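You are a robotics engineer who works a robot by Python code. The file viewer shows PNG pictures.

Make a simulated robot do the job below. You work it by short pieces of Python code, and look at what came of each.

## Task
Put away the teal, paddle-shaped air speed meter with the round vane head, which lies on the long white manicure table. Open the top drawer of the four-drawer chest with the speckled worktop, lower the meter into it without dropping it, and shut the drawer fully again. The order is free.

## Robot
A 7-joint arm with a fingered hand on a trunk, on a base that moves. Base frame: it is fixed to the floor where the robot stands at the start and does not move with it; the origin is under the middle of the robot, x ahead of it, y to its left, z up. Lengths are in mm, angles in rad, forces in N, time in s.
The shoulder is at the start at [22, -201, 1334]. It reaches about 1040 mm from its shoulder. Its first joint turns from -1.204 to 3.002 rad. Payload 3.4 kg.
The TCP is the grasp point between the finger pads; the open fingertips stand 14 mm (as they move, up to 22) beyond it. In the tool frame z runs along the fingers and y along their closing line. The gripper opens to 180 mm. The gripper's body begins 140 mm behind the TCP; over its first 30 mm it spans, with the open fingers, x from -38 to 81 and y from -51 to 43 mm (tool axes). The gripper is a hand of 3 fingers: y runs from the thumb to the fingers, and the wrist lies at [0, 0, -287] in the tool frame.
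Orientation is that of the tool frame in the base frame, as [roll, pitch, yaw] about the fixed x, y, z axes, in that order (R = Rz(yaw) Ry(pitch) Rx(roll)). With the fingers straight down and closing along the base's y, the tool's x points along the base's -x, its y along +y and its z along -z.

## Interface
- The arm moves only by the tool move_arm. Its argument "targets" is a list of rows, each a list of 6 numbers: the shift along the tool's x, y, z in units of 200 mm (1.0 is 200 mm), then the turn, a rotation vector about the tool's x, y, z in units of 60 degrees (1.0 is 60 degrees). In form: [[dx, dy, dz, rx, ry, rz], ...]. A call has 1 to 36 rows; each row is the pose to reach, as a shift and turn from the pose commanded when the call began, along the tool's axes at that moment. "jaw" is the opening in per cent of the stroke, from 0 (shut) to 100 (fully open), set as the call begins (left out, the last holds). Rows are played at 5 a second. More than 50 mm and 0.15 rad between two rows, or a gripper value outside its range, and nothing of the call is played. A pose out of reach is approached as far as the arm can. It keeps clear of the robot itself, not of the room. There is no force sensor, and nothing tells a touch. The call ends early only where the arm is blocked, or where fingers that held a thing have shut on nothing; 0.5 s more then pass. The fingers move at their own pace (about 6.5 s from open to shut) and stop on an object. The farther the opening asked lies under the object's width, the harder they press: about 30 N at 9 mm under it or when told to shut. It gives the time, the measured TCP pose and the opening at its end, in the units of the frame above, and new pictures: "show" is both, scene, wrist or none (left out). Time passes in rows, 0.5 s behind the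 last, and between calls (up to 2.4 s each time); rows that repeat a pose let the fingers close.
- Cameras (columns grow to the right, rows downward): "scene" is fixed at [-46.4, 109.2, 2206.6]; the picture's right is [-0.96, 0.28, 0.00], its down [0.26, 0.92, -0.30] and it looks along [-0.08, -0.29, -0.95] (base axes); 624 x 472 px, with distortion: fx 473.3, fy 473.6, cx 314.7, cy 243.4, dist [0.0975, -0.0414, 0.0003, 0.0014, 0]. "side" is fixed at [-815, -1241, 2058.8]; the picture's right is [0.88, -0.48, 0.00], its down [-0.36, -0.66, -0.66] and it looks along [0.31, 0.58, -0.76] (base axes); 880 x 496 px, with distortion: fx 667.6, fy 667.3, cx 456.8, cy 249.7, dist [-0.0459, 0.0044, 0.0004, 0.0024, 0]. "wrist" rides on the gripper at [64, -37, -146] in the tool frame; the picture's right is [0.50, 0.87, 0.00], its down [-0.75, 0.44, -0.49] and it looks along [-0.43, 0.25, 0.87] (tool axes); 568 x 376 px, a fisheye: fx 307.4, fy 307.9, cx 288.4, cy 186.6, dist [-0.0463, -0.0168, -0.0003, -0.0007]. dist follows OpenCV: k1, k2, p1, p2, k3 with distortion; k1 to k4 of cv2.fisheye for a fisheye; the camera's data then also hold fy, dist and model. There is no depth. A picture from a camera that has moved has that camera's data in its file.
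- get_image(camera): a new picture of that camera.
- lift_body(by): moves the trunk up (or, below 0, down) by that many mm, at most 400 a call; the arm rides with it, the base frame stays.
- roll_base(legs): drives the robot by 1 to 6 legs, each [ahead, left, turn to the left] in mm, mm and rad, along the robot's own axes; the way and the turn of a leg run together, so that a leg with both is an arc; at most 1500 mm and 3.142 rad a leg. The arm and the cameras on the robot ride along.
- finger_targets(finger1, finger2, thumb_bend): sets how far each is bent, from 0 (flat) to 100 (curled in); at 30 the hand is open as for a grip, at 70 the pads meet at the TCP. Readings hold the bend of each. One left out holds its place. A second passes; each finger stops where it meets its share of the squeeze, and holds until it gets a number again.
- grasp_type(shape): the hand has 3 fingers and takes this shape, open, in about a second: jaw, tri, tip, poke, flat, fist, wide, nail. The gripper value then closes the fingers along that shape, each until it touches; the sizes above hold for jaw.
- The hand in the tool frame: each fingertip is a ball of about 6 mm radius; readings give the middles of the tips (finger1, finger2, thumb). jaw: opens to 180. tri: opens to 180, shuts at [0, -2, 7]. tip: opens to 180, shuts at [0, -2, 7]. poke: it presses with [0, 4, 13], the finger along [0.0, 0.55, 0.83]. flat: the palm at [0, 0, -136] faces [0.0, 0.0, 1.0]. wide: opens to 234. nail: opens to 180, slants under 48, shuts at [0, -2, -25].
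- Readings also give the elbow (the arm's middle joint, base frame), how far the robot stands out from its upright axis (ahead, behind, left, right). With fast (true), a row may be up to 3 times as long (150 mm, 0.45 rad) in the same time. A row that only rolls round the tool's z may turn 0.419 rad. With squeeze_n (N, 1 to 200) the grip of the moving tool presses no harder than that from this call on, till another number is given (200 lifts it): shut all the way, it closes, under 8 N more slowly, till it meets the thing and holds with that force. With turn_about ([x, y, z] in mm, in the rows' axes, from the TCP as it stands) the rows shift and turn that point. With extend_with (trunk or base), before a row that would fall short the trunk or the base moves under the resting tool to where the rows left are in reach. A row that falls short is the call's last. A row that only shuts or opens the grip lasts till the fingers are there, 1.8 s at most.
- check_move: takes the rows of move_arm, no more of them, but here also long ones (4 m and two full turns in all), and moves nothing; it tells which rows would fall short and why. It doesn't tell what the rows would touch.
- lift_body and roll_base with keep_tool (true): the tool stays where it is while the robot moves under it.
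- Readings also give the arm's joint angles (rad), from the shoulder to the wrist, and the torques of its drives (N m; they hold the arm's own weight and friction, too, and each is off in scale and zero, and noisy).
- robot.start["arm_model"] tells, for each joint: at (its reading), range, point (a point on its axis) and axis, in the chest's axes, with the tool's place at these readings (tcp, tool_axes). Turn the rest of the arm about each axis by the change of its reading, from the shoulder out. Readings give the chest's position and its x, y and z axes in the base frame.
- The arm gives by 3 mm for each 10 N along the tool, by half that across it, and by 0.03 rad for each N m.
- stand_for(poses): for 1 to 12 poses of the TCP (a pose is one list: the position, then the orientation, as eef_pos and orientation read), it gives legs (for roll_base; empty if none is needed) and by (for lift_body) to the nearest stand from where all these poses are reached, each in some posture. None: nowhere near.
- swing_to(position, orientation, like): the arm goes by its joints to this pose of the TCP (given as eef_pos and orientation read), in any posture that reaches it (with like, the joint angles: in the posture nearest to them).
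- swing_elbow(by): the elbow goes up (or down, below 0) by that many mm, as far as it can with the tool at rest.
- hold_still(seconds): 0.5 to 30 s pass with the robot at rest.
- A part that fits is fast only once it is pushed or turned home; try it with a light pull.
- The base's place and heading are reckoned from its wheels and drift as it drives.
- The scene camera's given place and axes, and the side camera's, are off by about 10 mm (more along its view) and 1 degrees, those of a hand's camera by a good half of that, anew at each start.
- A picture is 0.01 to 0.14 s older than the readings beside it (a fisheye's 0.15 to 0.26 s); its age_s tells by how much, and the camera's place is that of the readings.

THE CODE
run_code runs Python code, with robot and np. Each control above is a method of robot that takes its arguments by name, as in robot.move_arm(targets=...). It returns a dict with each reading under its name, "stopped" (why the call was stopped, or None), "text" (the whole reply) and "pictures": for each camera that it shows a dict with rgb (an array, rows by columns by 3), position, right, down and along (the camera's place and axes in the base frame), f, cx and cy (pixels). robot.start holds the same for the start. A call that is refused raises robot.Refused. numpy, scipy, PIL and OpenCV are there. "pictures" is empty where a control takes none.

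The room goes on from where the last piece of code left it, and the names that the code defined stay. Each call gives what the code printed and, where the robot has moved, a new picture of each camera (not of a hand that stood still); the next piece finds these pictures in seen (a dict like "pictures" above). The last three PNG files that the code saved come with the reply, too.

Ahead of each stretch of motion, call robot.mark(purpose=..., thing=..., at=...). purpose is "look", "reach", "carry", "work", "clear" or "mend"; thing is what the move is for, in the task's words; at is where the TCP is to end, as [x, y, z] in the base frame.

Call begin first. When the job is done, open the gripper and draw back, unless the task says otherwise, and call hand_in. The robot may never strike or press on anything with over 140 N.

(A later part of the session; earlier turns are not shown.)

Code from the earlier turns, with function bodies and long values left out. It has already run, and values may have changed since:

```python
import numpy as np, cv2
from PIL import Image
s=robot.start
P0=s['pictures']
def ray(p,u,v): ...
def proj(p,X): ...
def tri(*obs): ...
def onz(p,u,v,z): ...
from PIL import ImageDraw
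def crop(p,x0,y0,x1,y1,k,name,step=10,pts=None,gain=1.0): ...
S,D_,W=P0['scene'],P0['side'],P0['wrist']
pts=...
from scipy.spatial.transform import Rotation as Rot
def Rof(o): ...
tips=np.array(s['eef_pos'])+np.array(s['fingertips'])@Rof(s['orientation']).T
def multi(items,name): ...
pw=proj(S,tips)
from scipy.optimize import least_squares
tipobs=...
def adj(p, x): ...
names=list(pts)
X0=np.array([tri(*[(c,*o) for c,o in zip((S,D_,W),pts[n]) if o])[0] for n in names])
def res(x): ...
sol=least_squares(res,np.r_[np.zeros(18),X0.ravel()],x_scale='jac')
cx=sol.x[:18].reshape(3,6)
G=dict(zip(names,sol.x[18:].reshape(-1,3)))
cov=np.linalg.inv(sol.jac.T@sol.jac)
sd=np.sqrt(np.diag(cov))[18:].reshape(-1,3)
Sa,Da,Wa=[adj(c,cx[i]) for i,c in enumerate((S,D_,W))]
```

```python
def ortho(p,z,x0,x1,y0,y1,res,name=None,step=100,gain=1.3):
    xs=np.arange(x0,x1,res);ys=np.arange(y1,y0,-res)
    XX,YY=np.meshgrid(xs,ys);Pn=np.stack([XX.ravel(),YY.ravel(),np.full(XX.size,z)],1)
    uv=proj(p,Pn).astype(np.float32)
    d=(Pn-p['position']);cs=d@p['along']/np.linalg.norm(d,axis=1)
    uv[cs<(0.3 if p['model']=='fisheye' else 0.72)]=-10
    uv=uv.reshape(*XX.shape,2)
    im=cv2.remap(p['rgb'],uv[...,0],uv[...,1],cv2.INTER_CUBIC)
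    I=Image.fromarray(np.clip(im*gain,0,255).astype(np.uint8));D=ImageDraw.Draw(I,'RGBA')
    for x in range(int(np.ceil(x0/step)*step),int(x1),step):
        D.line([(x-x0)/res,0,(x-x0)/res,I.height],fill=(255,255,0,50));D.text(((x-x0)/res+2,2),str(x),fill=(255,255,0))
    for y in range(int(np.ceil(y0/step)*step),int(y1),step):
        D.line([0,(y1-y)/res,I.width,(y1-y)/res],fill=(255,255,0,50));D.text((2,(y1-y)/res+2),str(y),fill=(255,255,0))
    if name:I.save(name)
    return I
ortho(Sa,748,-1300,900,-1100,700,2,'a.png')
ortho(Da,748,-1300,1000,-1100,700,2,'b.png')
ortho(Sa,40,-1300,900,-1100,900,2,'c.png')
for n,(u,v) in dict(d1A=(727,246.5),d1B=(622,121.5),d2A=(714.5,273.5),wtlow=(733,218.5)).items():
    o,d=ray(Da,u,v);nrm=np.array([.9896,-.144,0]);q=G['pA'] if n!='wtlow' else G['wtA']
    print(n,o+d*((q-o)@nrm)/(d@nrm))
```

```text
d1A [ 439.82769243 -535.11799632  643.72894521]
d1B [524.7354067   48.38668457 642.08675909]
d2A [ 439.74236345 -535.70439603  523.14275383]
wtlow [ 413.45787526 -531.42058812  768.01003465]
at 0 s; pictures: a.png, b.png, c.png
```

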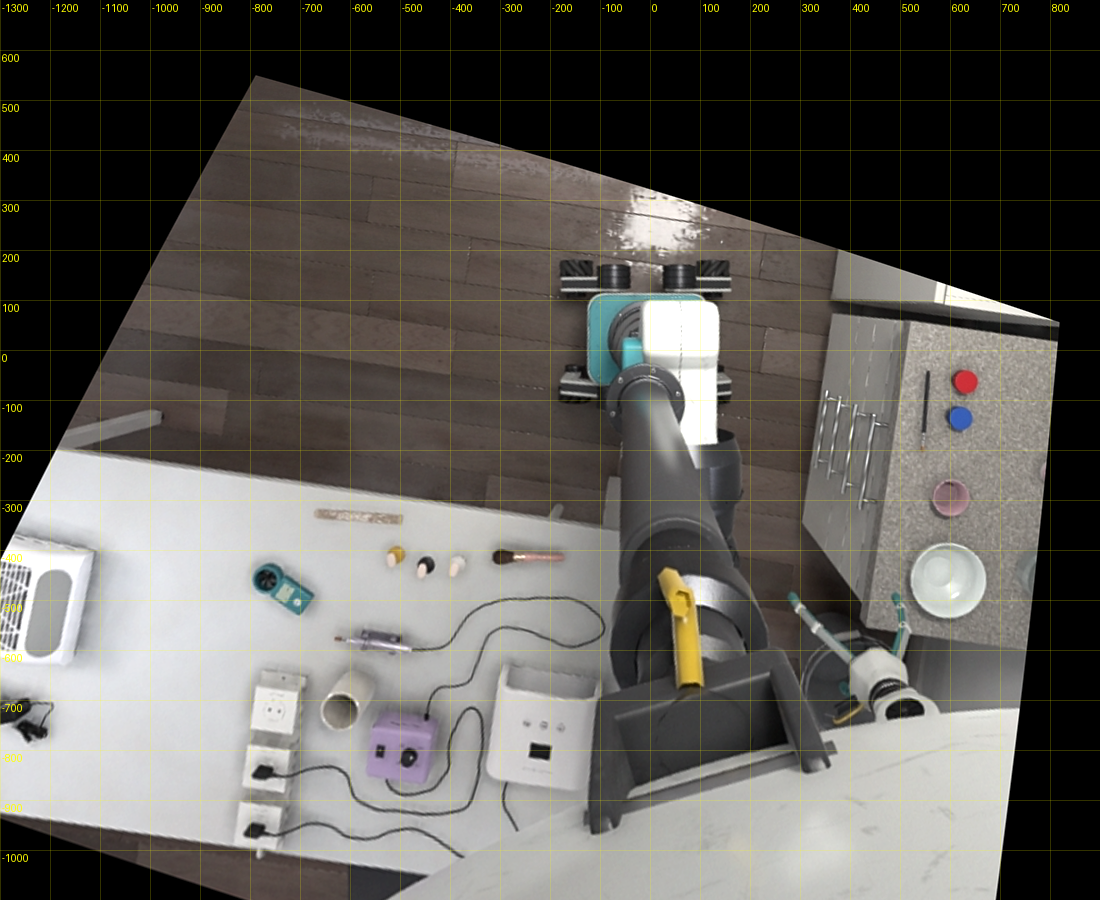

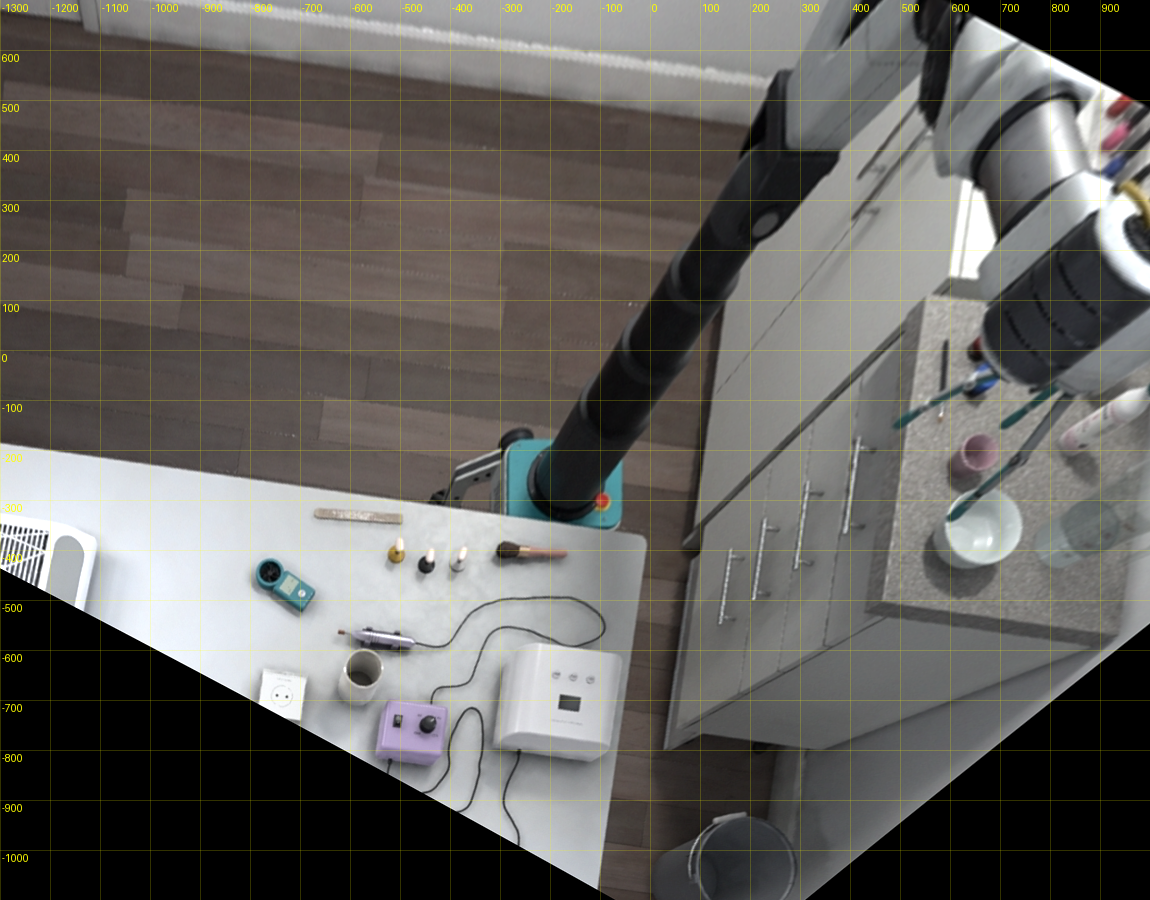

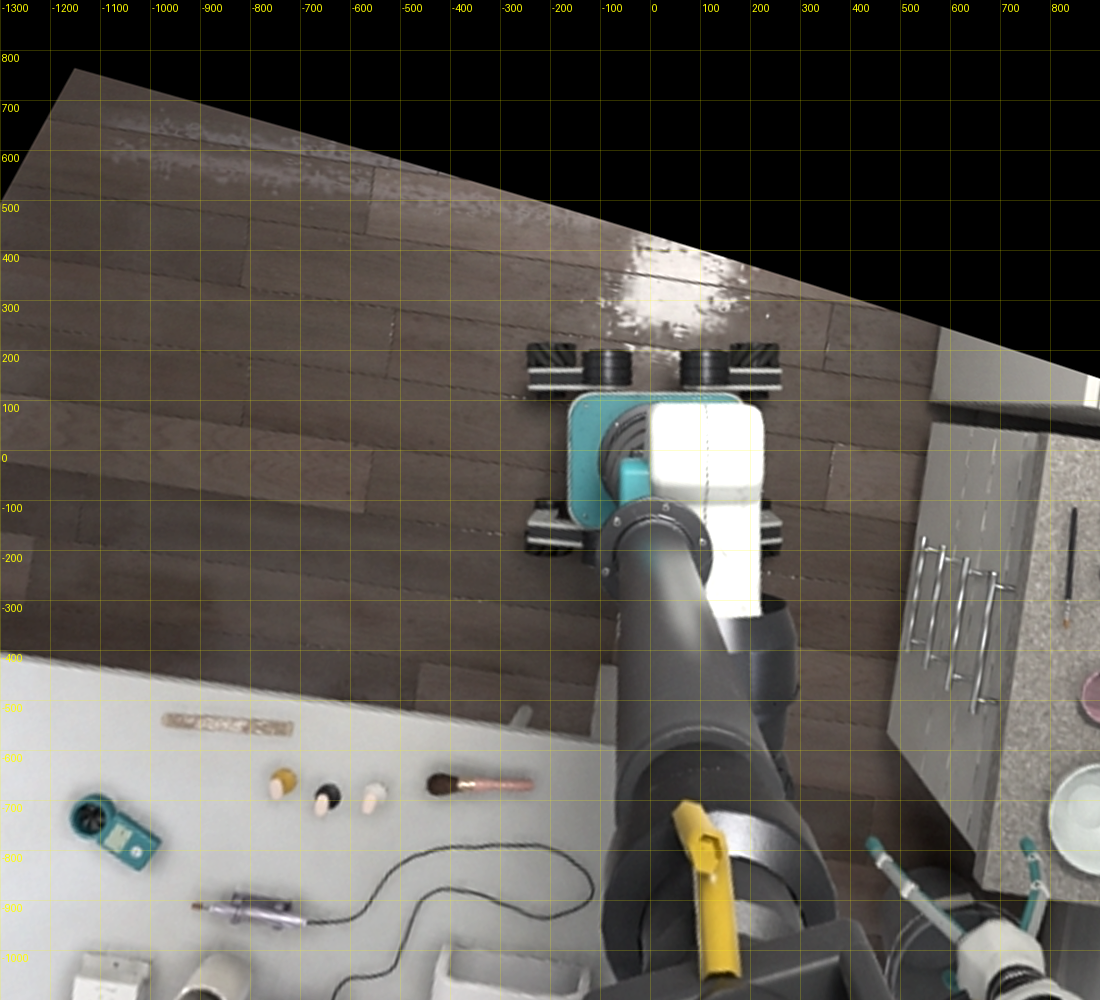

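```python
AM=s['arm_model'];q0=np.array(AM['at']);rng=np.array(AM['range']);JP=np.array(AM['point']);JA=np.array(AM['axis']);JA/=np.linalg.norm(JA,axis=1)[:,None]
T0p=np.array(AM['tcp']);T0R=np.array(AM['tool_axes']).T
def fk(q):
    R=np.eye(3);t=np.zeros(3);P=[];A=[]
    for i in range(7):
        P.append(R@JP[i]+t);A.append(R@JA[i])
        Ri=Rot.from_rotvec(JA[i]*(q[i]-q0[i])).as_matrix()
        t=t+R@(JP[i]-Ri@JP[i]);R=R@Ri
    return R@T0p+t,R@T0R,np.array(P),np.array(A)
def ikstep(q,p,R,it=30):
    q=q.copy()
    for _ in range(it):
        pp,RR,P,A=fk(q)
        e=np.r_[(p-pp)/300,Rot.from_matrix(R@RR.T).as_rotvec()]
        if np.linalg.norm(e)<1e-4:break
        J=np.vstack([np.cross(A,pp-P).T/300,A.T])
        dq=J.T@np.linalg.solve(J@J.T+1e-4*np.eye(6),e)
        q=np.clip(q+dq*min(1,.2/np.abs(dq).max()),rng[:,0],rng[:,1])
    return q,np.linalg.norm(e)
TH=-0.145
def Rz(a):return Rot.from_euler('z',a).as_matrix()
EX,EY,EZ=Rz(TH).T
def room(x,y,z=0):return Rz(TH)@np.array([x,y,z],float)
def toroom(p):return (Rz(-TH)@np.array(p,float).T).T.round(1)
HC=(G['h1A']+G['h1B'])/2
def Rhandle(tilt,fup=True):
    z=EX*np.cos(tilt)-EZ*np.sin(tilt);y=(EZ*np.cos(tilt)+EX*np.sin(tilt))*(1 if fup else -1)
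    return np.stack([np.cross(y,z),y,z],1)
def Rdown(ay):
    y=np.array([np.cos(ay),np.sin(ay),0]);z=-EZ
    return np.stack([np.cross(y,z),y,z],1)
from scipy.spatial.transform import Slerp
def sim(bx,by,h,dz,seq,q=q0,pr=True):
    B=Rz(h);c=np.array([bx,by,0])+B@np.array([3.2,-7,1334+dz])
    p,R,_,_=fk(q);out=[]
    for n,P1,R1 in seq:
        p1=B.T@(P1-c);R1=B.T@R1;sl=Slerp([0,1],Rot.from_matrix([R,R1]));em=0;mg=9
        for t in np.linspace(0,1,16)[1:]:
            q,e=ikstep(q,p+(p1-p)*t,sl(t).as_matrix());em=max(em,e);mg=min(mg,(q-rng[:,0]).min(),(rng[:,1]-q).min())
        p,R=p1,R1;PP=fk(q)[2]
        if pr:print(f'{n:8s}',q.round(2),'err %.3f marg %.2f'%(em,mg),'elbow',toroom(c+B@PP[3]).round(),'wr',toroom(c+B@PP[5]).round())
    return q
print(toroom(HC),toroom(G['mdisp']),toroom(G['wtA']),toroom(G['wtB']),toroom(G['pA']),toroom(G['pB']))
MC=np.array([-722,-480,757.])
for fup in (True,False):
  for (x,y,h,dz) in [(-200,50,-.6,-200),(-250,50,-.145,-200)]:
    print(fup,x,y,h,dz);b=room(x,y)
    Rh=Rhandle(np.radians(25),fup)
    for ay in (56,-124):
        Rm=Rdown(np.radians(ay))
        sim(b[0],b[1],h,dz,[('pre',HC-Rh[:,2]*100,Rh),('grasp',HC,Rh),('pull',HC-EX*230,Rh),('up',room(150,-300,950),Rdown(TH+(0 if fup else np.pi))),('mid',room(-300,-600,950),Rm),('meter',MC,Rm)])
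ortho(Da,765,-830,-630,-570,-390,.25,'a.png',step=20)
ortho(Sa,765,-830,-630,-570,-390,.25,'b.png',step=20)
```

```text
[ 477.9 -165.2  698.4] [-647.1 -578.5  763.8] [ 485.9 -464.1  795.8] [487.8 131.2 795.6] [ 512.4 -248.9  698.2] [513.  -88.1 698.2]
True -200 50 -0.6 -200
pre      [ 0.08  0.05 -0.28  1.87 -2.86  0.81  2.95] err 0.018 marg 0.00 elbow [-218. -178.  755.] wr [ 127. -165.  863.]
grasp    [ 0.25 -0.07 -0.26  1.48 -2.86  0.63  2.83] err 0.011 marg 0.00 elbow [-140. -163.  772.] wr [ 218. -165.  820.]
pull     [-0.3   0.18 -0.21  2.1  -2.76  0.66  2.85] err 0.000 marg 0.01 elbow [-368. -160.  764.] wr [ -12. -165.  820.]
up       [ 1.17  0.61 -0.69  1.86 -1.87  2.01  3.  ] err 0.845 marg 0.00 elbow [ -78. -459. 1034.] wr [ 141. -275. 1247.]
mid      [ 1.21  2.15 -1.19  1.76 -1.36  1.62  1.21] err 0.587 marg 0.00 elbow [-570. -367. 1214.] wr [-300. -600. 1237.]
meter    [ 1.54  2.52 -1.85  1.31 -1.46  1.3   0.34] err 0.000 marg 0.05 elbow [-642. -235. 1138.] wr [-645. -579. 1044.]
pre      [ 0.08  0.05 -0.28  1.87 -2.86  0.81  2.95] err 0.018 marg 0.00 elbow [-218. -178.  755.] wr [ 127. -165.  863.]
grasp    [ 0.25 -0.07 -0.26  1.48 -2.86  0.63  2.83] err 0.011 marg 0.00 elbow [-140. -163.  772.] wr [ 218. -165.  820.]
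pull     [-0.3   0.18 -0.21  2.1  -2.76  0.66  2.85] err 0.000 marg 0.01 elbow [-368. -160.  764.] wr [ -12. -165.  820.]
up       [ 1.17  0.61 -0.69  1.86 -1.87  2.01  3.  ] err 0.845 marg 0.00 elbow [ -78. -459. 1034.] wr [ 141. -275. 1247.]
mid      [-0.29  2.57 -1.37  2.06  0.35  0.77  3.  ] err 1.187 marg 0.00 elbow [-287. -391. 1428.] wr [-336. -595. 1130.]
meter    [ 0.37  2.19 -2.18  1.56  0.25  0.6   2.59] err 0.392 marg 0.00 elbow [-493. -394. 1319.] wr [-645. -579. 1044.]
True -250 50 -0.145 -200
pre      [-0.05  0.02  0.2   1.98 -2.86  0.82  2.91] err 0.203 marg 0.00 elbow [-216. -167.  750.] wr [ 127. -165.  863.]
grasp    [ 0.15 -0.03  0.22  1.62 -2.86  0.67  2.78] err 0.009 marg 0.00 elbow [-138. -149.  760.] wr [ 218. -165.  820.]
pull     [-0.46 -0.03  0.24  2.17 -2.72  0.62  2.77] err 0.000 marg 0.01 elbow [-370. -149.  777.] wr [ -12. -165.  820.]
up       [ 0.89  1.1  -0.38  1.98 -1.74  2.01  3.  ] err 1.050 marg 0.00 elbow [ -66. -488. 1044.] wr [ 140. -276. 1244.]
mid      [ 1.75  2.57 -1.26  1.77 -1.64  2.    1.16] err 0.634 marg 0.00 elbow [-531. -385. 1092.] wr [-288. -601. 1239.]
meter    [ 2.45  2.57 -0.65  1.49 -2.86  2.01 -0.26] err 1.238 marg 0.00 elbow [-446. -377.  912.] wr [-566. -620. 1152.]
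pre      [-0.05  0.02  0.2   1.98 -2.86  0.82  2.91] err 0.203 marg 0.00 elbow [-216. -167.  750.] wr [ 127. -165.  863.]
grasp    [ 0.15 -0.03  0.22  1.62 -2.86  0.67  2.78] err 0.009 marg 0.00 elbow [-138. -149.  760.] wr [ 218. -165.  820.]
pull     [-0.46 -0.03  0.24  2.17 -2.72  0.62  2.77] err 0.000 marg 0.01 elbow [-370. -149.  777.] wr [ -12. -165.  820.]
up       [ 0.89  1.1  -0.38  1.98 -1.74  2.01  3.  ] err 1.050 marg 0.00 elbow [ -66. -488. 1044.] wr [ 140. -276. 1244.]
mid      [-0.32  2.57 -1.97  2.1   0.65  0.85  2.72] err 0.909 marg 0.00 elbow [-144. -382. 1432.] wr [-314. -603. 1194.]
meter    [-0.45  1.44 -2.57  1.63  1.69  1.46  1.88] err 0.109 marg 0.00 elbow [-282. -529. 1088.] wr [-645. -579. 1044.]
False -200 50 -0.6 -200
pre      [ 1.07  0.59 -1.55  1.95 -2.86  0.95  1.36] err 0.369 marg 0.00 elbow [ -85. -439.  976.] wr [ 111. -151.  881.]
grasp    [ 0.25 -0.07 -0.27  1.48 -2.86  0.63 -0.3 ] err 0.342 marg 0.00 elbow [-140. -166.  772.] wr [ 218. -165.  820.]
pull     [-0.29  0.18 -0.21  2.1  -2.76  0.66 -0.28] err 0.000 marg 0.01 elbow [-368. -164.  764.] wr [ -12. -165.  820.]
up       [ 1.35  0.76 -1.    1.8  -1.64  2.01  0.52] err 0.021 marg 0.00 elbow [-114. -490. 1089.] wr [ 150. -300. 1237.]
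mid      [ 1.11  2.18 -1.16  1.76 -1.31  1.55  1.19] err 0.000 marg 0.00 elbow [-567. -363. 1235.] wr [-300. -600. 1237.]
meter    [ 1.48  2.5  -1.88  1.31 -1.4   1.25  0.33] err 0.000 marg 0.06 elbow [-641. -239. 1153.] wr [-645. -579. 1044.]
pre      [ 1.07  0.59 -1.55  1.95 -2.86  0.95  1.36] err 0.369 marg 0.00 elbow [ -85. -439.  976.] wr [ 111. -151.  881.]
grasp    [ 0.25 -0.07 -0.27  1.48 -2.86  0.63 -0.3 ] err 0.342 marg 0.00 elbow [-140. -166.  772.] wr [ 218. -165.  820.]
pull     [-0.29  0.18 -0.21  2.1  -2.76  0.66 -0.28] err 0.000 marg 0.01 elbow [-368. -164.  764.] wr [ -12. -165.  820.]
up       [ 1.35  0.76 -1.    1.8  -1.64  2.01  0.52] err 0.021 marg 0.00 elbow [-114. -490. 1089.] wr [ 150. -300. 1237.]
mid      [ 1.19  2.16 -1.18  1.76 -1.35  1.6  -1.94] err 0.000 marg 0.00 elbow [-569. -366. 1218.] wr [-300. -600. 1237.]
meter    [ 1.53  2.51 -1.86  1.31 -1.45  1.28 -2.8 ] err 0.000 marg 0.05 elbow [-642. -236. 1141.] wr [-645. -579. 1044.]
False -250 50 -0.145 -200
pre      [ 0.69  0.99 -1.11  2.09 -2.86  1.03  1.36] err 0.435 marg 0.00 elbow [ -67. -457.  966.] wr [ 106. -150.  886.]
grasp    [ 0.15 -0.03  0.22  1.62 -2.86  0.67 -0.36] err 0.423 marg 0.00 elbow [-138. -150.  760.] wr [ 218. -165.  820.]
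pull     [-0.46 -0.03  0.24  2.17 -2.72  0.62 -0.37] err 0.000 marg 0.01 elbow [-370. -150.  777.] wr [ -12. -165.  820.]
up       [ 1.01  1.25 -0.62  1.93 -1.58  2.01  0.6 ] err 0.024 marg 0.00 elbow [ -97. -510. 1086.] wr [ 150. -300. 1237.]
mid      [ 1.74  2.57 -1.26  1.77 -1.64  1.99  1.16] err 0.062 marg 0.00 elbow [-531. -385. 1094.] wr [-287. -601. 1239.]
meter    [ 2.45  2.57 -0.65  1.49 -2.86  2.01 -0.26] err 1.238 marg 0.00 elbow [-446. -377.  912.] wr [-566. -620. 1152.]
pre      [ 0.69  0.99 -1.11  2.09 -2.86  1.03  1.36] err 0.435 marg 0.00 elbow [ -67. -457.  966.] wr [ 106. -150.  886.]
grasp    [ 0.15 -0.03  0.22  1.62 -2.86  0.67 -0.36] err 0.423 marg 0.00 elbow [-138. -150.  760.] wr [ 218. -165.  820.]
pull     [-0.46 -0.03  0.24  2.17 -2.72  0.62 -0.37] err 0.000 marg 0.01 elbow [-370. -150.  777.] wr [ -12. -165.  820.]
up       [ 1.01  1.25 -0.62  1.93 -1.58  2.01  0.6 ] err 0.024 marg 0.00 elbow [ -97. -510. 1086.] wr [ 150. -300. 1237.]
mid      [ 1.75  2.57 -1.26  1.77 -1.65  2.   -1.98] err 0.052 marg 0.00 elbow [-531. -385. 1091.] wr [-288. -601. 1239.]
meter    [ 2.29  2.57 -0.85  1.55 -2.44  2.01 -3.  ] err 1.238 marg 0.00 elbow [-474. -381.  948.] wr [-479. -628. 1208.]
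at 0 s; pictures: a.png, b.png
```

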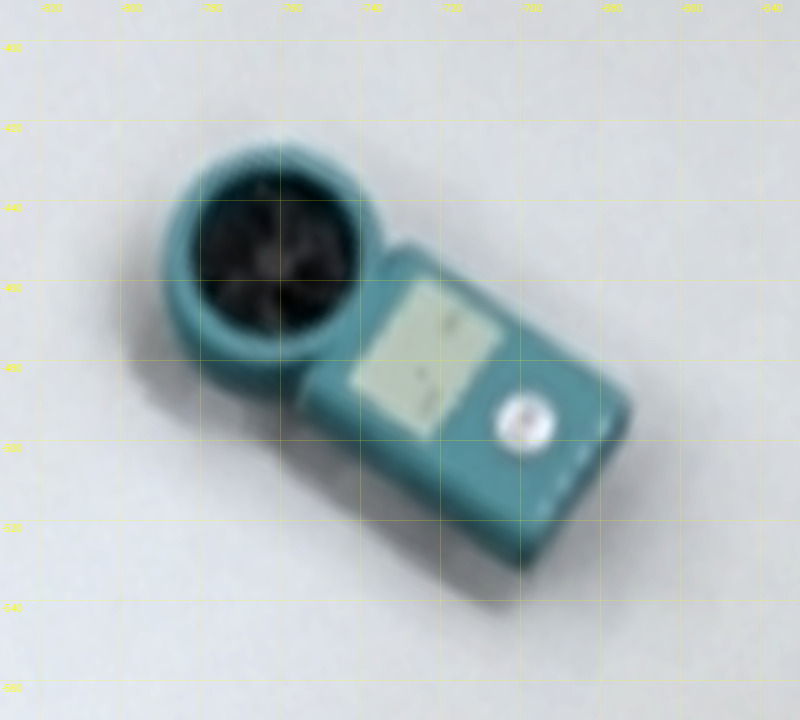

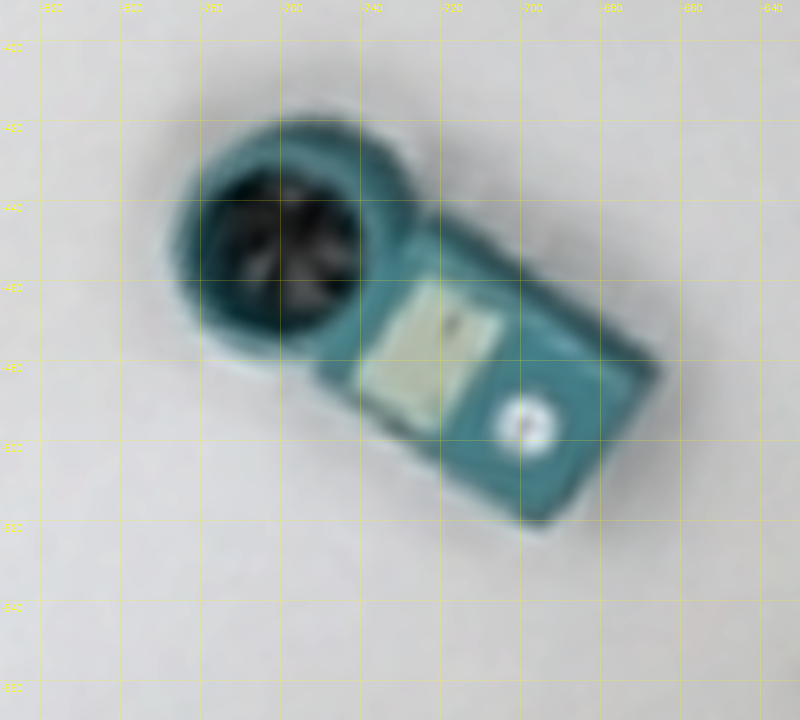

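```python
cur={'p':np.array(s['eef_pos'],float),'R':Rof(s['orientation'])}
def rows_of(poses,p=None,R=None):
    p=cur['p'] if p is None else p;R=cur['R'] if R is None else R
    return [list(map(float,np.r_[R.T@(P-p)/200,Rot.from_matrix(R.T@Q).as_rotvec()/np.radians(60)])) for P,Q in poses]
def emul(x,y,h,dz,poses):
    b=room(x,y,dz);B=Rz(h)
    return [(B.T@(P-b),B.T@Q) for P,Q in poses]
Rh=Rhandle(np.radians(25),True)
r=robot.check_move(targets=rows_of(emul(-200,150,-.145,-100,[(HC-Rh[:,2]*100,Rh),(HC,Rh),(HC-EX*230,Rh)])))
print(r)
r=robot.stand_for(poses=[list(P)+list(Rot.from_matrix(Q).as_euler('xyz')) for P,Q in [(HC,Rh),(HC-EX*230,Rh),(MC,Rdown(np.radians(56))),(room(380,-165,670),Rdown(np.radians(90)))]])
print(r)
```

```text
{'stopped': None, 'text': 'would fall short: row 1, 2, 3 (row 1: joint 1 at its end (1 is at the shoulder); short by 84.0 mm and 0.419 rad; another posture of the arm reaches the last pose; with extend_with the robot looks for a place from which the rows are in reach)\nfingertips at the last pose, as now bent (base frame): [[475.0, -232.0, 840.0], [475.0, -398.0, 841.0], [414.0, -315.0, 710.0]]', 'would fall short': 'row 1, 2, 3 (row 1: joint 1 at its end (1 is at the shoulder); short by 84.0 mm and 0.419 rad; another posture of the arm reaches the last pose; with extend_with the robot looks for a place from which the rows are in reach)', 'fingertips at the last pose, as now bent (base frame)': [[475.0, -232.0, 840.0], [475.0, -398.0, 841.0], [414.0, -315.0, 710.0]], 'pictures': {}}
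{'stopped': None, 'text': 'legs: [[-225.0, -75.0, 0.0]]\nby: -100.0', 'legs': [[-225.0, -75.0, 0.0]], 'by': -100.0, 'pictures': {}}
at 0 s; pictures: scene, wrist, side
```

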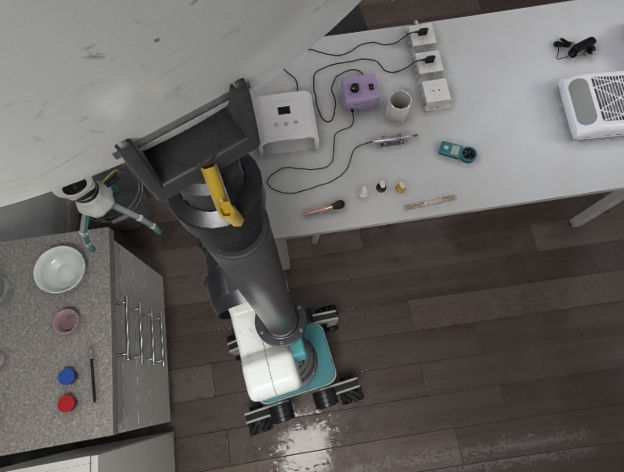

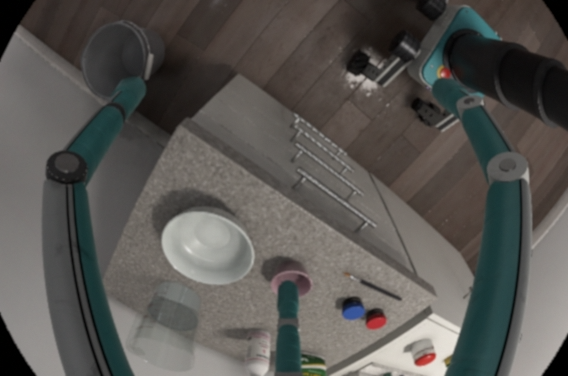

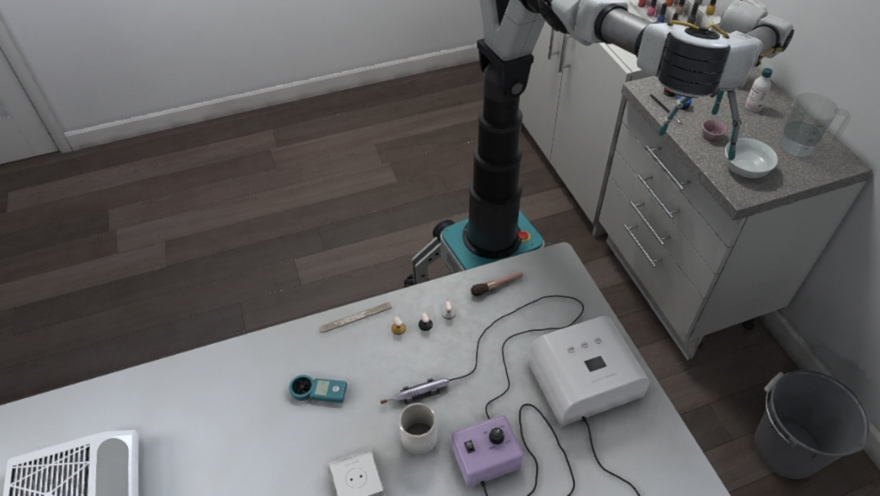

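```python
def rotm(a,t):
    K=np.array([[0,-a[2],a[1]],[a[2],0,-a[0]],[-a[1],a[0],0]]);return np.eye(3)+np.sin(t)*K+(1-np.cos(t))*K@K
def fk(q):
    R=np.eye(3);t=np.zeros(3);P=[];A=[]
    for i in range(7):
        P.append(R@JP[i]+t);A.append(R@JA[i])
        Ri=rotm(JA[i],q[i]-q0[i]);t=t+R@(JP[i]-Ri@JP[i]);R=R@Ri
    return R@T0p+t,R@T0R,np.array(P),np.array(A)
def ikfix(q,p,R,fix,it=40):
    q=q.copy();fr=[i for i in range(7) if i!=fix]
    for _ in range(it):
        pp,RR,P,A=fk(q);e=np.r_[(p-pp)/300,Rot.from_matrix(R@RR.T).as_rotvec()]
        if np.linalg.norm(e)<1e-3:break
        J=np.vstack([np.cross(A,pp-P).T/300,A.T])[:,fr]
        dq=J.T@np.linalg.solve(J@J.T+1e-4*np.eye(6),e);q[fr]+=dq*min(1,.3/np.abs(dq).max())
    return q,np.linalg.norm(e)
def show(x,y,h,dz,seq,j3=-.76):
    b=room(x,y);B=Rz(h);c=b+B@np.array([3.2,-7,1334+dz]);q=q0.copy();q[2]=j3
    for n,P,Q in seq:
        q,e=ikfix(q,B.T@(P-c),B.T@Q,2);PP=fk(q)[2]
        print(f'   {n:6s}',q.round(2),'e%.2f m%.2f'%(e,min((q-rng[:,0]).min(),(rng[:,1]-q).min())),'elb',toroom(c+B@PP[3]).round(),'wr',toroom(c+B@PP[5]).round())
for tilt in (30,45):
  Rh=Rhandle(np.radians(tilt),True)
  for st in [(-200,100,-.145,-200),(-200,250,-.145,-200),(-150,150,-.7,-200),(-200,100,-.145,-300),(-150,50,-.8,-200)]:
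    print(tilt,st);show(*st,[('grasp',HC,Rh),('pull',HC-EX*230,Rh)])
```

```text
30 (-200, 100, -0.145, -200)
   grasp  [ 0.46  0.91 -0.76  1.8  -3.    0.78  4.15] e0.00 m-1.15 elb [ -43. -390.  920.] wr [ 229. -165.  842.]
   pull   [-0.01  1.24 -0.76  2.41 -3.45  1.03  4.64] e0.00 m-1.63 elb [-156. -458.  994.] wr [  -1. -165.  842.]
30 (-200, 250, -0.145, -200)
   grasp  [ 0.45  1.13 -0.76  1.6  -2.75  0.42  4.04] e0.00 m-1.04 elb [ -78. -290.  984.] wr [ 229. -165.  842.]
   pull   [-0.12  1.6  -0.76  2.28 -3.67  0.76  5.14] e0.00 m-2.14 elb [-156. -335. 1126.] wr [  -1. -165.  842.]
30 (-150, 150, -0.7, -200)
   grasp  [ 0.56  0.38 -0.76  1.5  -2.65  0.64  3.32] e0.00 m-0.32 elb [-121. -250.  839.] wr [ 229. -165.  842.]
   pull   [ 0.22  0.9  -0.76  2.15 -2.88  0.63  3.76] e0.00 m-0.76 elb [-323. -319.  894.] wr [  -1. -165.  842.]
30 (-200, 100, -0.145, -300)
   grasp  [ 0.61  1.01 -0.76  1.95 -2.8   0.93  4.1 ] e0.00 m-1.10 elb [ -30. -414.  867.] wr [ 229. -165.  842.]
   pull   [ 0.22  1.42 -0.76  2.6  -3.17  1.13  4.62] e0.00 m-1.62 elb [-138. -477.  966.] wr [  -1. -165.  842.]
30 (-150, 50, -0.8, -200)
   grasp  [ 0.46  0.12 -0.76  1.54 -2.88  0.75  3.31] e0.00 m-0.31 elb [-117. -260.  802.] wr [ 229. -165.  842.]
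   pull   [ 0.1   0.59 -0.76  2.2  -2.99  0.81  3.54] e0.00 m-0.54 elb [-329. -314.  809.] wr [  -1. -165.  842.]
45 (-200, 100, -0.145, -200)
   grasp  [ 0.6   0.88 -0.76  1.7  -2.6   0.97  3.85] e0.00 m-0.85 elb [ -10. -383.  934.] wr [ 275. -165.  901.]
   pull   [ 0.22  1.28 -0.76  2.37 -2.89  1.06  4.38] e0.00 m-1.37 elb [-127. -463. 1014.] wr [  45. -165.  901.]
45 (-200, 250, -0.145, -200)
   grasp  [ 0.57  1.1  -0.76  1.49 -2.24  0.67  3.54] e0.00 m-0.54 elb [ -53. -283.  986.] wr [ 275. -165.  901.]
   pull   [ 0.11  1.65 -0.76  2.19 -2.89  0.56  4.56] e0.00 m-1.56 elb [-156. -335. 1149.] wr [  45. -165.  901.]
45 (-150, 150, -0.7, -200)
   grasp  [ 0.69  0.32 -0.76  1.44 -2.56  0.98  3.28] e0.00 m-0.27 elb [ -72. -251.  864.] wr [ 275. -165.  901.]
   pull   [ 0.37  0.83 -0.76  2.12 -2.58  0.98  3.57] e0.00 m-0.57 elb [-276. -327.  890.] wr [  45. -165.  901.]
45 (-200, 100, -0.145, -300)
   grasp  [ 0.76  0.95 -0.76  1.81 -2.46  1.13  3.84] e0.00 m-0.84 elb [   5. -401.  878.] wr [ 275. -165.  901.]
   pull   [ 0.47  1.41 -0.76  2.5  -2.6   1.16  4.35] e0.00 m-1.35 elb [-120. -477.  975.] wr [  45. -165.  901.]
45 (-150, 50, -0.8, -200)
   grasp  [ 0.6   0.05 -0.76  1.47 -2.79  1.09  3.29] e0.00 m-0.29 elb [ -65. -265.  832.] wr [ 275. -165.  901.]
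   pull   [ 0.26  0.5  -0.76  2.19 -2.8   1.22  3.47] e0.00 m-0.47 elb [-266. -322.  806.] wr [  45. -165.  901.]
at 0 s; pictures: none, as the robot has not moved
```

```python
def show(x,y,h,dz,seq,qs=np.array([.5,.8,-.9,1.7,.3,-.8,.9])):
    b=room(x,y);B=Rz(h);c=b+B@np.array([3.2,-7,1334+dz]);q=qs.copy();o={}
    for n,P,Q,j3 in seq:
        q[2]=j3;q,e=ikfix(q,B.T@(P-c),B.T@Q,2);PP=fk(q)[2];o[n]=q.copy()
        print(f'   {n:6s}',q.round(2),'e%.2f m%.2f'%(e,min((q-rng[:,0]).min(),(rng[:,1]-q).min())),'elb',toroom(c+B@PP[3]).round(),'wr',toroom(c+B@PP[5]).round())
    return o
Rh=Rhandle(np.radians(28),True);rad=np.radians
for st in [(-200,50,-.7,-180),(-170,50,-.85,-180),(-200,0,-.7,-180),(-180,80,-.75,-150)]:
    print(st);show(*st,[('pre',HC-Rh[:,2]*110,Rh,-1.),('grasp',HC,Rh,-1.),('pull',HC-EX*230,Rh,-1.),('up',room(80,-380,900),Rdown(rad(-50)),-1.),('mid',room(-300,-560,920),Rdown(rad(-90)),-1.1),('over',MC+[0,0,120],Rdown(rad(-124)),-1.3),('meter',MC,Rdown(rad(-124)),-1.4),('ovdr',room(365,-220,860),Rdown(rad(-8)),-1.),('indr',room(365,-220,670),Rdown(rad(-8)),-1.)])
# finger joints of the open hand
crop(D_,650,80,750,165,10,'a.png',gain=1.5)
R0=Rof(s['orientation']);p0=np.array(s['eef_pos'])
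for n,a,b in [('thumb knuckle',(734.5,122.5),(66,166)),('thumb j2',(732.5,143),(112,112)),('f1 knuckle',(679,104),(507,168)),('f1 j2',(667,121),(469,106))]:
    X,e=tri((Da,*a),(Wa,*b));print(n,(R0.T@(X-p0)).round(1),e)
```

```text
(-200, 50, -0.7, -180)
   pre    [ 0.33  0.27 -1.    1.84 -0.17 -0.85  0.68] e0.00 m0.67 elb [-209. -272.  805.] wr [ 127. -165.  885.]
   grasp  [ 0.47  0.08 -1.    1.39 -0.17 -0.63  0.7 ] e0.00 m0.48 elb [-130. -237.  819.] wr [ 224. -165.  833.]
   pull   [ 0.04  0.5  -1.    2.02 -0.41 -0.72  0.83] e0.00 m0.49 elb [-344. -286.  807.] wr [  -6. -165.  833.]
   up     [ 1.16  0.96 -1.    2.24  1.53 -1.89  1.38] e0.00 m0.12 elb [-248. -507. 1077.] wr [  80. -380. 1187.]
   mid    [ 1.03  2.14 -1.1   2.27  1.79 -1.39  1.06] e0.00 m0.24 elb [-592. -342. 1264.] wr [-300. -560. 1207.]
   over   [-0.09  2.39 -1.3   1.66  3.2  -0.44 -0.12] e0.67 m-0.34 elb [-410. -388. 1417.] wr [-540. -617. 1169.]
   meter  [-0.67  2.06 -1.4   1.38  3.9  -0.8  -0.61] e0.00 m-1.04 elb [-388. -484. 1276.] wr [-645. -579. 1044.]
   ovdr   [ 1.18  0.03 -1.    1.35  1.02 -1.97  0.53] e0.00 m0.04 elb [  30. -309. 1024.] wr [ 365. -220. 1147.]
   indr   [ 0.91 -0.05 -1.    1.13  0.72 -1.71  0.34] e0.00 m0.30 elb [   1. -259.  933.] wr [ 365. -220.  957.]
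(-170, 50, -0.85, -180)
   pre    [ 0.27  0.16 -1.    1.86 -0.11 -0.84  0.48] e0.00 m0.56 elb [-218. -222.  790.] wr [ 127. -165.  885.]
   grasp  [ 0.4  -0.02 -1.    1.41 -0.11 -0.63  0.5 ] e0.00 m0.38 elb [-135. -198.  808.] wr [ 224. -165.  833.]
   pull   [-0.01  0.42 -1.    2.05 -0.29 -0.69  0.59] e0.00 m0.46 elb [-359. -229.  794.] wr [  -6. -165.  833.]
   up     [ 1.16  0.81 -1.    2.22  1.5  -1.94  1.34] e0.00 m0.07 elb [-249. -489. 1061.] wr [  80. -380. 1187.]
   mid    [ 1.14  1.93 -1.1   2.23  1.73 -1.53  1.05] e0.00 m0.29 elb [-594. -337. 1217.] wr [-300. -560. 1207.]
   over   [-0.12  2.31 -1.3   1.53  3.04 -0.72 -0.04] e0.13 m-0.18 elb [-453. -372. 1390.] wr [-633. -589. 1162.]
   meter  [ 0.13  2.09 -1.4   1.56  2.63 -0.61  0.26] e0.00 m0.23 elb [-522. -372. 1319.] wr [-645. -579. 1044.]
   ovdr   [ 1.14 -0.11 -1.    1.35  0.96 -2.01  0.48] e0.00 m0.00 elb [  30. -292. 1014.] wr [ 365. -220. 1147.]
   indr   [ 0.86 -0.17 -1.    1.12  0.63 -1.74  0.28] e0.00 m0.23 elb [   1. -237.  923.] wr [ 365. -220.  957.]
(-200, 0, -0.7, -180)
   pre    [ 0.27  0.15 -1.    1.82 -0.26 -0.89  0.65] e0.00 m0.56 elb [-204. -274.  790.] wr [ 127. -165.  885.]
   grasp  [ 0.42 -0.   -1.    1.37 -0.27 -0.66  0.72] e0.00 m0.40 elb [-126. -250.  812.] wr [ 224. -165.  833.]
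   pull   [-0.03  0.37 -1.    2.01 -0.48 -0.76  0.76] e0.00 m0.50 elb [-343. -282.  787.] wr [  -6. -165.  833.]
   up     [ 1.16  0.89 -1.    2.32  1.54 -1.92  1.53] e0.00 m0.09 elb [-223. -552. 1068.] wr [  80. -380. 1187.]
   mid    [ 1.03  2.22 -1.1   2.43  1.81 -1.35  1.13] e0.00 m0.08 elb [-604. -364. 1279.] wr [-300. -560. 1207.]
   over   [-0.02  2.53 -1.3   1.95  3.14 -0.33 -0.08] e0.71 m-0.28 elb [-402. -397. 1455.] wr [-505. -603. 1174.]
   meter  [-0.94  2.09 -1.4   1.5   4.26 -0.91 -0.89] e0.00 m-1.40 elb [-354. -550. 1250.] wr [-645. -579. 1044.]
   ovdr   [ 1.15 -0.05 -1.    1.37  0.99 -2.    0.6 ] e0.00 m0.01 elb [  40. -332. 1016.] wr [ 365. -220. 1147.]
   indr   [ 0.87 -0.11 -1.    1.15  0.66 -1.73  0.4 ] e0.00 m0.27 elb [   5. -281.  924.] wr [ 365. -220.  957.]
(-180, 80, -0.75, -150)
   pre    [ 0.31  0.31 -1.    1.8  -0.14 -0.74  0.65] e0.00 m0.71 elb [-222. -247.  834.] wr [ 127. -165.  885.]
   grasp  [ 0.44  0.1  -1.    1.35 -0.15 -0.53  0.66] e0.00 m0.50 elb [-134. -210.  845.] wr [ 224. -165.  833.]
   pull   [ 0.04  0.55 -1.    1.95 -0.42 -0.59  0.86] e0.00 m0.56 elb [-353. -261.  845.] wr [  -6. -165.  833.]
   up     [ 1.09  0.96 -1.    2.2   1.45 -1.85  1.27] e0.00 m0.15 elb [-264. -471. 1091.] wr [  80. -380. 1187.]
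   mid    [ 0.92  2.05 -1.1   2.17  1.75 -1.31  0.98] e0.00 m0.35 elb [-570. -324. 1292.] wr [-300. -560. 1207.]
   over   [-0.28  2.19 -1.3   1.36  3.3  -0.66 -0.24] e0.35 m-0.44 elb [-412. -404. 1375.] wr [-601. -616. 1151.]
   meter  [-0.18  1.98 -1.4   1.33  3.18 -0.65 -0.12] e0.00 m-0.32 elb [-461. -413. 1308.] wr [-645. -579. 1044.]
   ovdr   [ 1.12  0.04 -1.    1.36  0.97 -1.95  0.46] e0.00 m0.06 elb [  22. -289. 1033.] wr [ 365. -220. 1147.]
   indr   [ 0.87 -0.05 -1.    1.09  0.68 -1.66  0.27] e0.00 m0.35 elb [  -1. -233.  951.] wr [ 365. -220.  957.]
thumb knuckle [  5.1 -76.4 -80.2] [1.1, 1.1]
thumb j2 [  0.5 -88.4 -28.4] [0.5, 0.5]
f1 knuckle [ 68.1  35.1 -78.8] [0.5, 0.5]
f1 j2 [ 80.6  44.4 -28.7] [0.3, 0.3]
at 0 s; pictures: a.png
```

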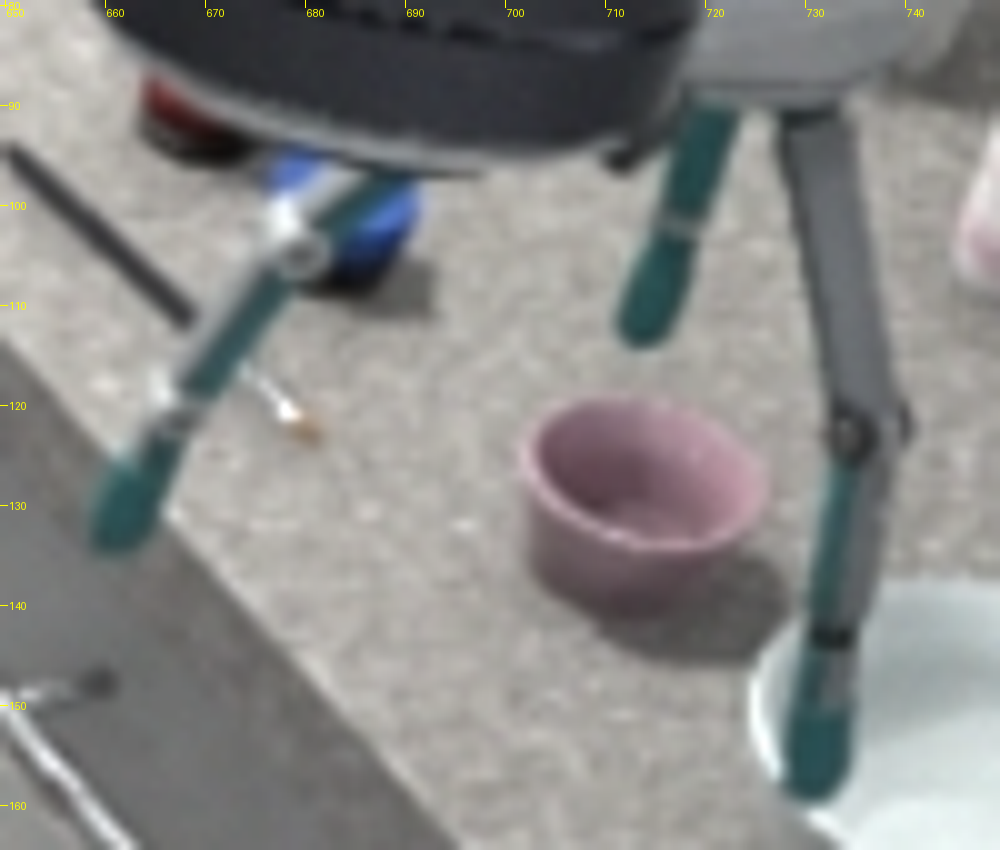

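```python
def best(x,y,h,dz,seq,pr=True):
    b=room(x,y);B=Rz(h);c=b+B@np.array([3.2,-7,1334+dz]);o={};ms=[]
    for n,P,Q,qs in seq:
        bb=None;q=np.array(qs,float)
        for j3 in np.arange(-.4,-2.3,-.2):
            q=np.array(qs,float);q[2]=j3;q,e=ikfix(q,B.T@(P-c),B.T@Q,2,it=25)
            if e>.003:continue
            mg=np.minimum(q-rng[:,0],rng[:,1]-q);sc=(1/np.maximum(mg,1e-3)**2).sum()
            if bb is None or sc<bb[0]:bb=(sc,q.copy(),mg.min())
        if bb is None: ms.append(-1);pr and print('  ',n,None);continue
        q=bb[1];PP=fk(q)[2];o[n]=q;ms.append(round(bb[2],2))
        if pr:print(f'   {n:6s}',q.round(2),'m%.2f'%bb[2],'elb',toroom(c+B@PP[3]).round(),'wr',toroom(c+B@PP[5]).round())
    return o,ms
Rh=Rhandle(rad(35),True);qh=[.3,.3,-1,1.7,0,-.7,.7];qm=[1,2.2,-1.5,1.5,2,-1,.3];qd=[1,.1,-1,1.3,.9,-1.7,.5]
seq=[('pre',HC-Rh[:,2]*110,Rh,qh),('grasp',HC,Rh,qh),('pull',HC-EX*230,Rh,qh),('over',MC+[0,0,120],Rdown(rad(-124)),qm),('meter',MC,Rdown(rad(-124)),qm),('ovdr',room(365,-220,860),Rdown(rad(-8)),qd),('indr',room(365,-220,670),Rdown(rad(-8)),qd)]
for st in [(-130,20,-.85,0),(-160,30,-.8,-100),(-150,30,-.95,-100),(-180,20,-.7,-100)]:
    print(st);best(*st,seq)
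```

```text
(-130, 20, -0.85, 0)
   pre    [ 0.41  0.27 -1.4   1.51 -0.38 -0.63  1.09] m0.67 elb [-174. -304.  990.] wr [ 153. -165.  926.]
   grasp  [ 0.6   0.03 -1.6   0.92 -0.58 -0.38  1.57] m0.43 elb [ -63. -273. 1018.] wr [ 243. -165.  863.]
   pull   [ 0.04  0.44 -1.2   1.58 -0.74 -0.45  1.17] m0.84 elb [-312. -269.  976.] wr [  13. -165.  863.]
   over   [ 0.67  2.02 -1.8   1.54  2.27 -0.62  0.41] m0.55 elb [-546. -361. 1442.] wr [-645. -579. 1164.]
   meter  [ 0.92  1.74 -2.2   1.29  2.48 -0.49  0.25] m0.37 elb [-523. -412. 1346.] wr [-645. -579. 1044.]
   ovdr   [ 1.35  0.05 -1.8   1.46  1.38 -1.31  0.75] m0.46 elb [  49. -382. 1246.] wr [ 365. -220. 1147.]
   indr   [ 0.89 -0.12 -1.6   0.92  0.98 -1.22  0.44] m0.28 elb [  30. -278. 1096.] wr [ 365. -220.  957.]
(-160, 30, -0.8, -100)
   pre    [ 0.56  0.33 -1.4   1.75 -0.16 -0.86  1.01] m0.73 elb [-163. -342.  922.] wr [ 153. -165.  926.]
   grasp  [ 0.74  0.14 -1.6   1.27 -0.19 -0.61  1.29] m0.54 elb [ -72. -319.  952.] wr [ 243. -165.  863.]
   pull   [ 0.28  0.56 -1.4   1.89 -0.49 -0.75  1.15] m0.63 elb [-295. -347.  910.] wr [  13. -165.  863.]
   over   [ 0.43  2.21 -1.6   1.65  2.47 -0.68  0.33] m0.35 elb [-531. -348. 1424.] wr [-645. -579. 1164.]
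   meter  [ 1.02  2.08 -2.    1.6   1.96 -0.69  0.63] m0.49 elb [-592. -331. 1311.] wr [-645. -579. 1044.]
   ovdr   [ 1.57  0.08 -1.8   1.47  1.6  -1.34  0.72] m0.48 elb [  42. -377. 1228.] wr [ 365. -220. 1147.]
   indr   [ 1.07 -0.01 -1.6   1.15  1.12 -1.35  0.55] m0.39 elb [  23. -320. 1050.] wr [ 365. -220.  957.]
(-150, 30, -0.95, -100)
   pre    [ 0.7   0.26 -1.6   1.71 -0.13 -0.82  1.09] m0.66 elb [-160. -347.  944.] wr [ 152. -165.  926.]
   grasp  [ 0.71  0.02 -1.6   1.21 -0.14 -0.57  1.14] m0.42 elb [ -88. -288.  943.] wr [ 243. -165.  863.]
   pull   [ 0.27  0.48 -1.4   1.87 -0.39 -0.7   0.95] m0.64 elb [-319. -302.  895.] wr [  13. -165.  863.]
   over   [ 1.04  2.14 -1.6   1.7   1.82 -1.07  0.71] m0.43 elb [-633. -249. 1327.] wr [-645. -579. 1164.]
   meter  [ 0.57  1.91 -1.6   1.57  2.08 -0.64  0.6 ] m0.65 elb [-585. -344. 1320.] wr [-645. -579. 1044.]
   ovdr   [ 1.4  -0.07 -1.6   1.38  1.41 -1.52  0.64] m0.33 elb [  23. -356. 1172.] wr [ 365. -220. 1147.]
   indr   [ 1.04 -0.18 -1.6   1.03  1.08 -1.36  0.45] m0.22 elb [  14. -288. 1046.] wr [ 365. -220.  957.]
(-180, 20, -0.7, -100)
   pre    [ 0.58  0.37 -1.4   1.74 -0.18 -0.89  1.1 ] m0.77 elb [-148. -366.  930.] wr [ 152. -165.  926.]
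   grasp  [ 0.64  0.15 -1.4   1.26 -0.2  -0.63  1.15] m0.55 elb [ -82. -309.  931.] wr [ 242. -165.  863.]
   pull   [ 0.3   0.58 -1.4   1.88 -0.52 -0.81  1.25] m0.63 elb [-276. -375.  914.] wr [  13. -165.  863.]
   over   [ 0.81  2.36 -1.8   1.76  2.12 -0.77  0.55] m0.20 elb [-579. -311. 1406.] wr [-645. -579. 1164.]
   meter  [ 0.72  2.07 -2.    1.62  2.35 -0.48  0.42] m0.49 elb [-550. -398. 1349.] wr [-645. -579. 1044.]
   ovdr   [ 1.57  0.15 -1.8   1.47  1.6  -1.34  0.75] m0.55 elb [  46. -387. 1228.] wr [ 365. -220. 1147.]
   indr   [ 1.09  0.05 -1.6   1.15  1.15 -1.33  0.59] m0.46 elb [  29. -333. 1056.] wr [ 365. -220.  957.]
at 0 s; pictures: none, as the robot has not moved
```

```python
print('legs',toroom(onz(Sa,286,269.5,0)),toroom(onz(Sa,315,243.5,0)),toroom(onz(Sa,573,226,0)))
crop(S,260,215,360,285,8,'a.png',gain=2)
def swingsim(st,qa,qb):
    x,y,h,dz=st;b=room(x,y);B=Rz(h);c=b+B@np.array([3.2,-7,1334+dz])
    for t in np.linspace(0,1,9):
        p,R,PP,_=fk(qa+(qb-qa)*t);tp=c+(p+np.array(s['fingertips'])@R.T)@B.T
        print('  ',toroom(c+B@p).round(),'low tip',toroom(tp[tp[:,2].argmin()]).round(),'wr',toroom(c+B@PP[5]).round(),'elb',toroom(c+B@PP[3]).round())
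st=(-165,25,-.82,-100)
PRE=HC-Rh[:,2]*200
o,_=best(*st,[('pre',PRE,Rh,qh)]);print('ride');swingsim(st,q0,o['pre'])
o2,_=best(*st,[('keep',p0-[0,0,100],R0,q0)]);print('keep');swingsim(st,o2['keep'],o['pre'])
```

```text
legs [ -18.4 -445.5    0. ] [-175.2 -552.7    0. ] [-1412.4  -452.6     0. ]
   pre    [ 0.51  0.44 -1.4   2.05 -0.16 -1.02  0.96] m0.47 elb [-218. -366.  924.] wr [  79. -165.  978.]
ride
   [-190. -495.  940.] low tip [-223. -406.  932.] wr [-189. -491. 1227.] elb [-527. -423. 1320.]
   [ -63. -421.  916.] low tip [-107. -496.  874.] wr [-159. -484. 1180.] elb [-505. -452. 1261.]
   [  48. -358.  933.] low tip [  23. -422.  866.] wr [-125. -468. 1135.] elb [-476. -471. 1201.]
   [ 138. -321.  964.] low tip [ 128. -370.  882.] wr [ -88. -442. 1093.] elb [-440. -480. 1142.]
   [ 210. -307.  984.] low tip [ 206. -341.  893.] wr [ -50. -406. 1055.] elb [-400. -477. 1086.]
   [ 264. -300.  975.] low tip [ 260. -321.  881.] wr [ -13. -360. 1023.] elb [-356. -464. 1035.]
   [ 302. -282.  935.] low tip [ 289. -291.  840.] wr [  23. -304.  998.] elb [-310. -440.  990.]
   [ 320. -237.  875.] low tip [ 292. -239.  783.] wr [  54. -238.  983.] elb [-264. -407.  953.]
   [ 314. -165.  813.] low tip [ 265. -165.  730.] wr [  79. -165.  978.] elb [-218. -366.  924.]
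   keep   [ 1.64  0.16 -1.8   0.84 -1.37  1.45  1.41] m0.56 elb [   9. -408. 1254.] wr [ 363. -379. 1218.]
keep
   [ 363. -378.  931.] low tip [ 376. -474.  923.] wr [ 363. -379. 1218.] elb [   9. -408. 1254.]
   [ 401. -259.  882.] low tip [ 427. -346.  852.] wr [ 344. -344. 1150.] elb [-1.000e+00 -4.170e+02  1.202e+03]
   [ 424. -152.  880.] low tip [ 457. -229.  831.] wr [ 317. -309. 1096.] elb [ -18. -422. 1151.]
   [440. -84. 908.] low tip [ 473. -148.  844.] wr [ 284. -276. 1053.] elb [ -40. -422. 1102.]
   [450. -61. 940.] low tip [ 477. -113.  863.] wr [ 246. -246. 1022.] elb [ -67. -417. 1056.]
   [450. -76. 951.] low tip [ 465. -117.  864.] wr [ 206. -220. 1000.] elb [ -99. -409. 1014.]
   [ 432. -112.  929.] low tip [ 430. -139.  837.] wr [ 164. -198.  986.] elb [-135. -397.  978.]
   [ 389. -147.  878.] low tip [ 364. -160.  786.] wr [ 122. -180.  979.] elb [-175. -382.  948.]
   [ 314. -165.  813.] low tip [ 265. -165.  730.] wr [  79. -165.  978.] elb [-218. -366.  924.]
at 0 s; pictures: a.png
```

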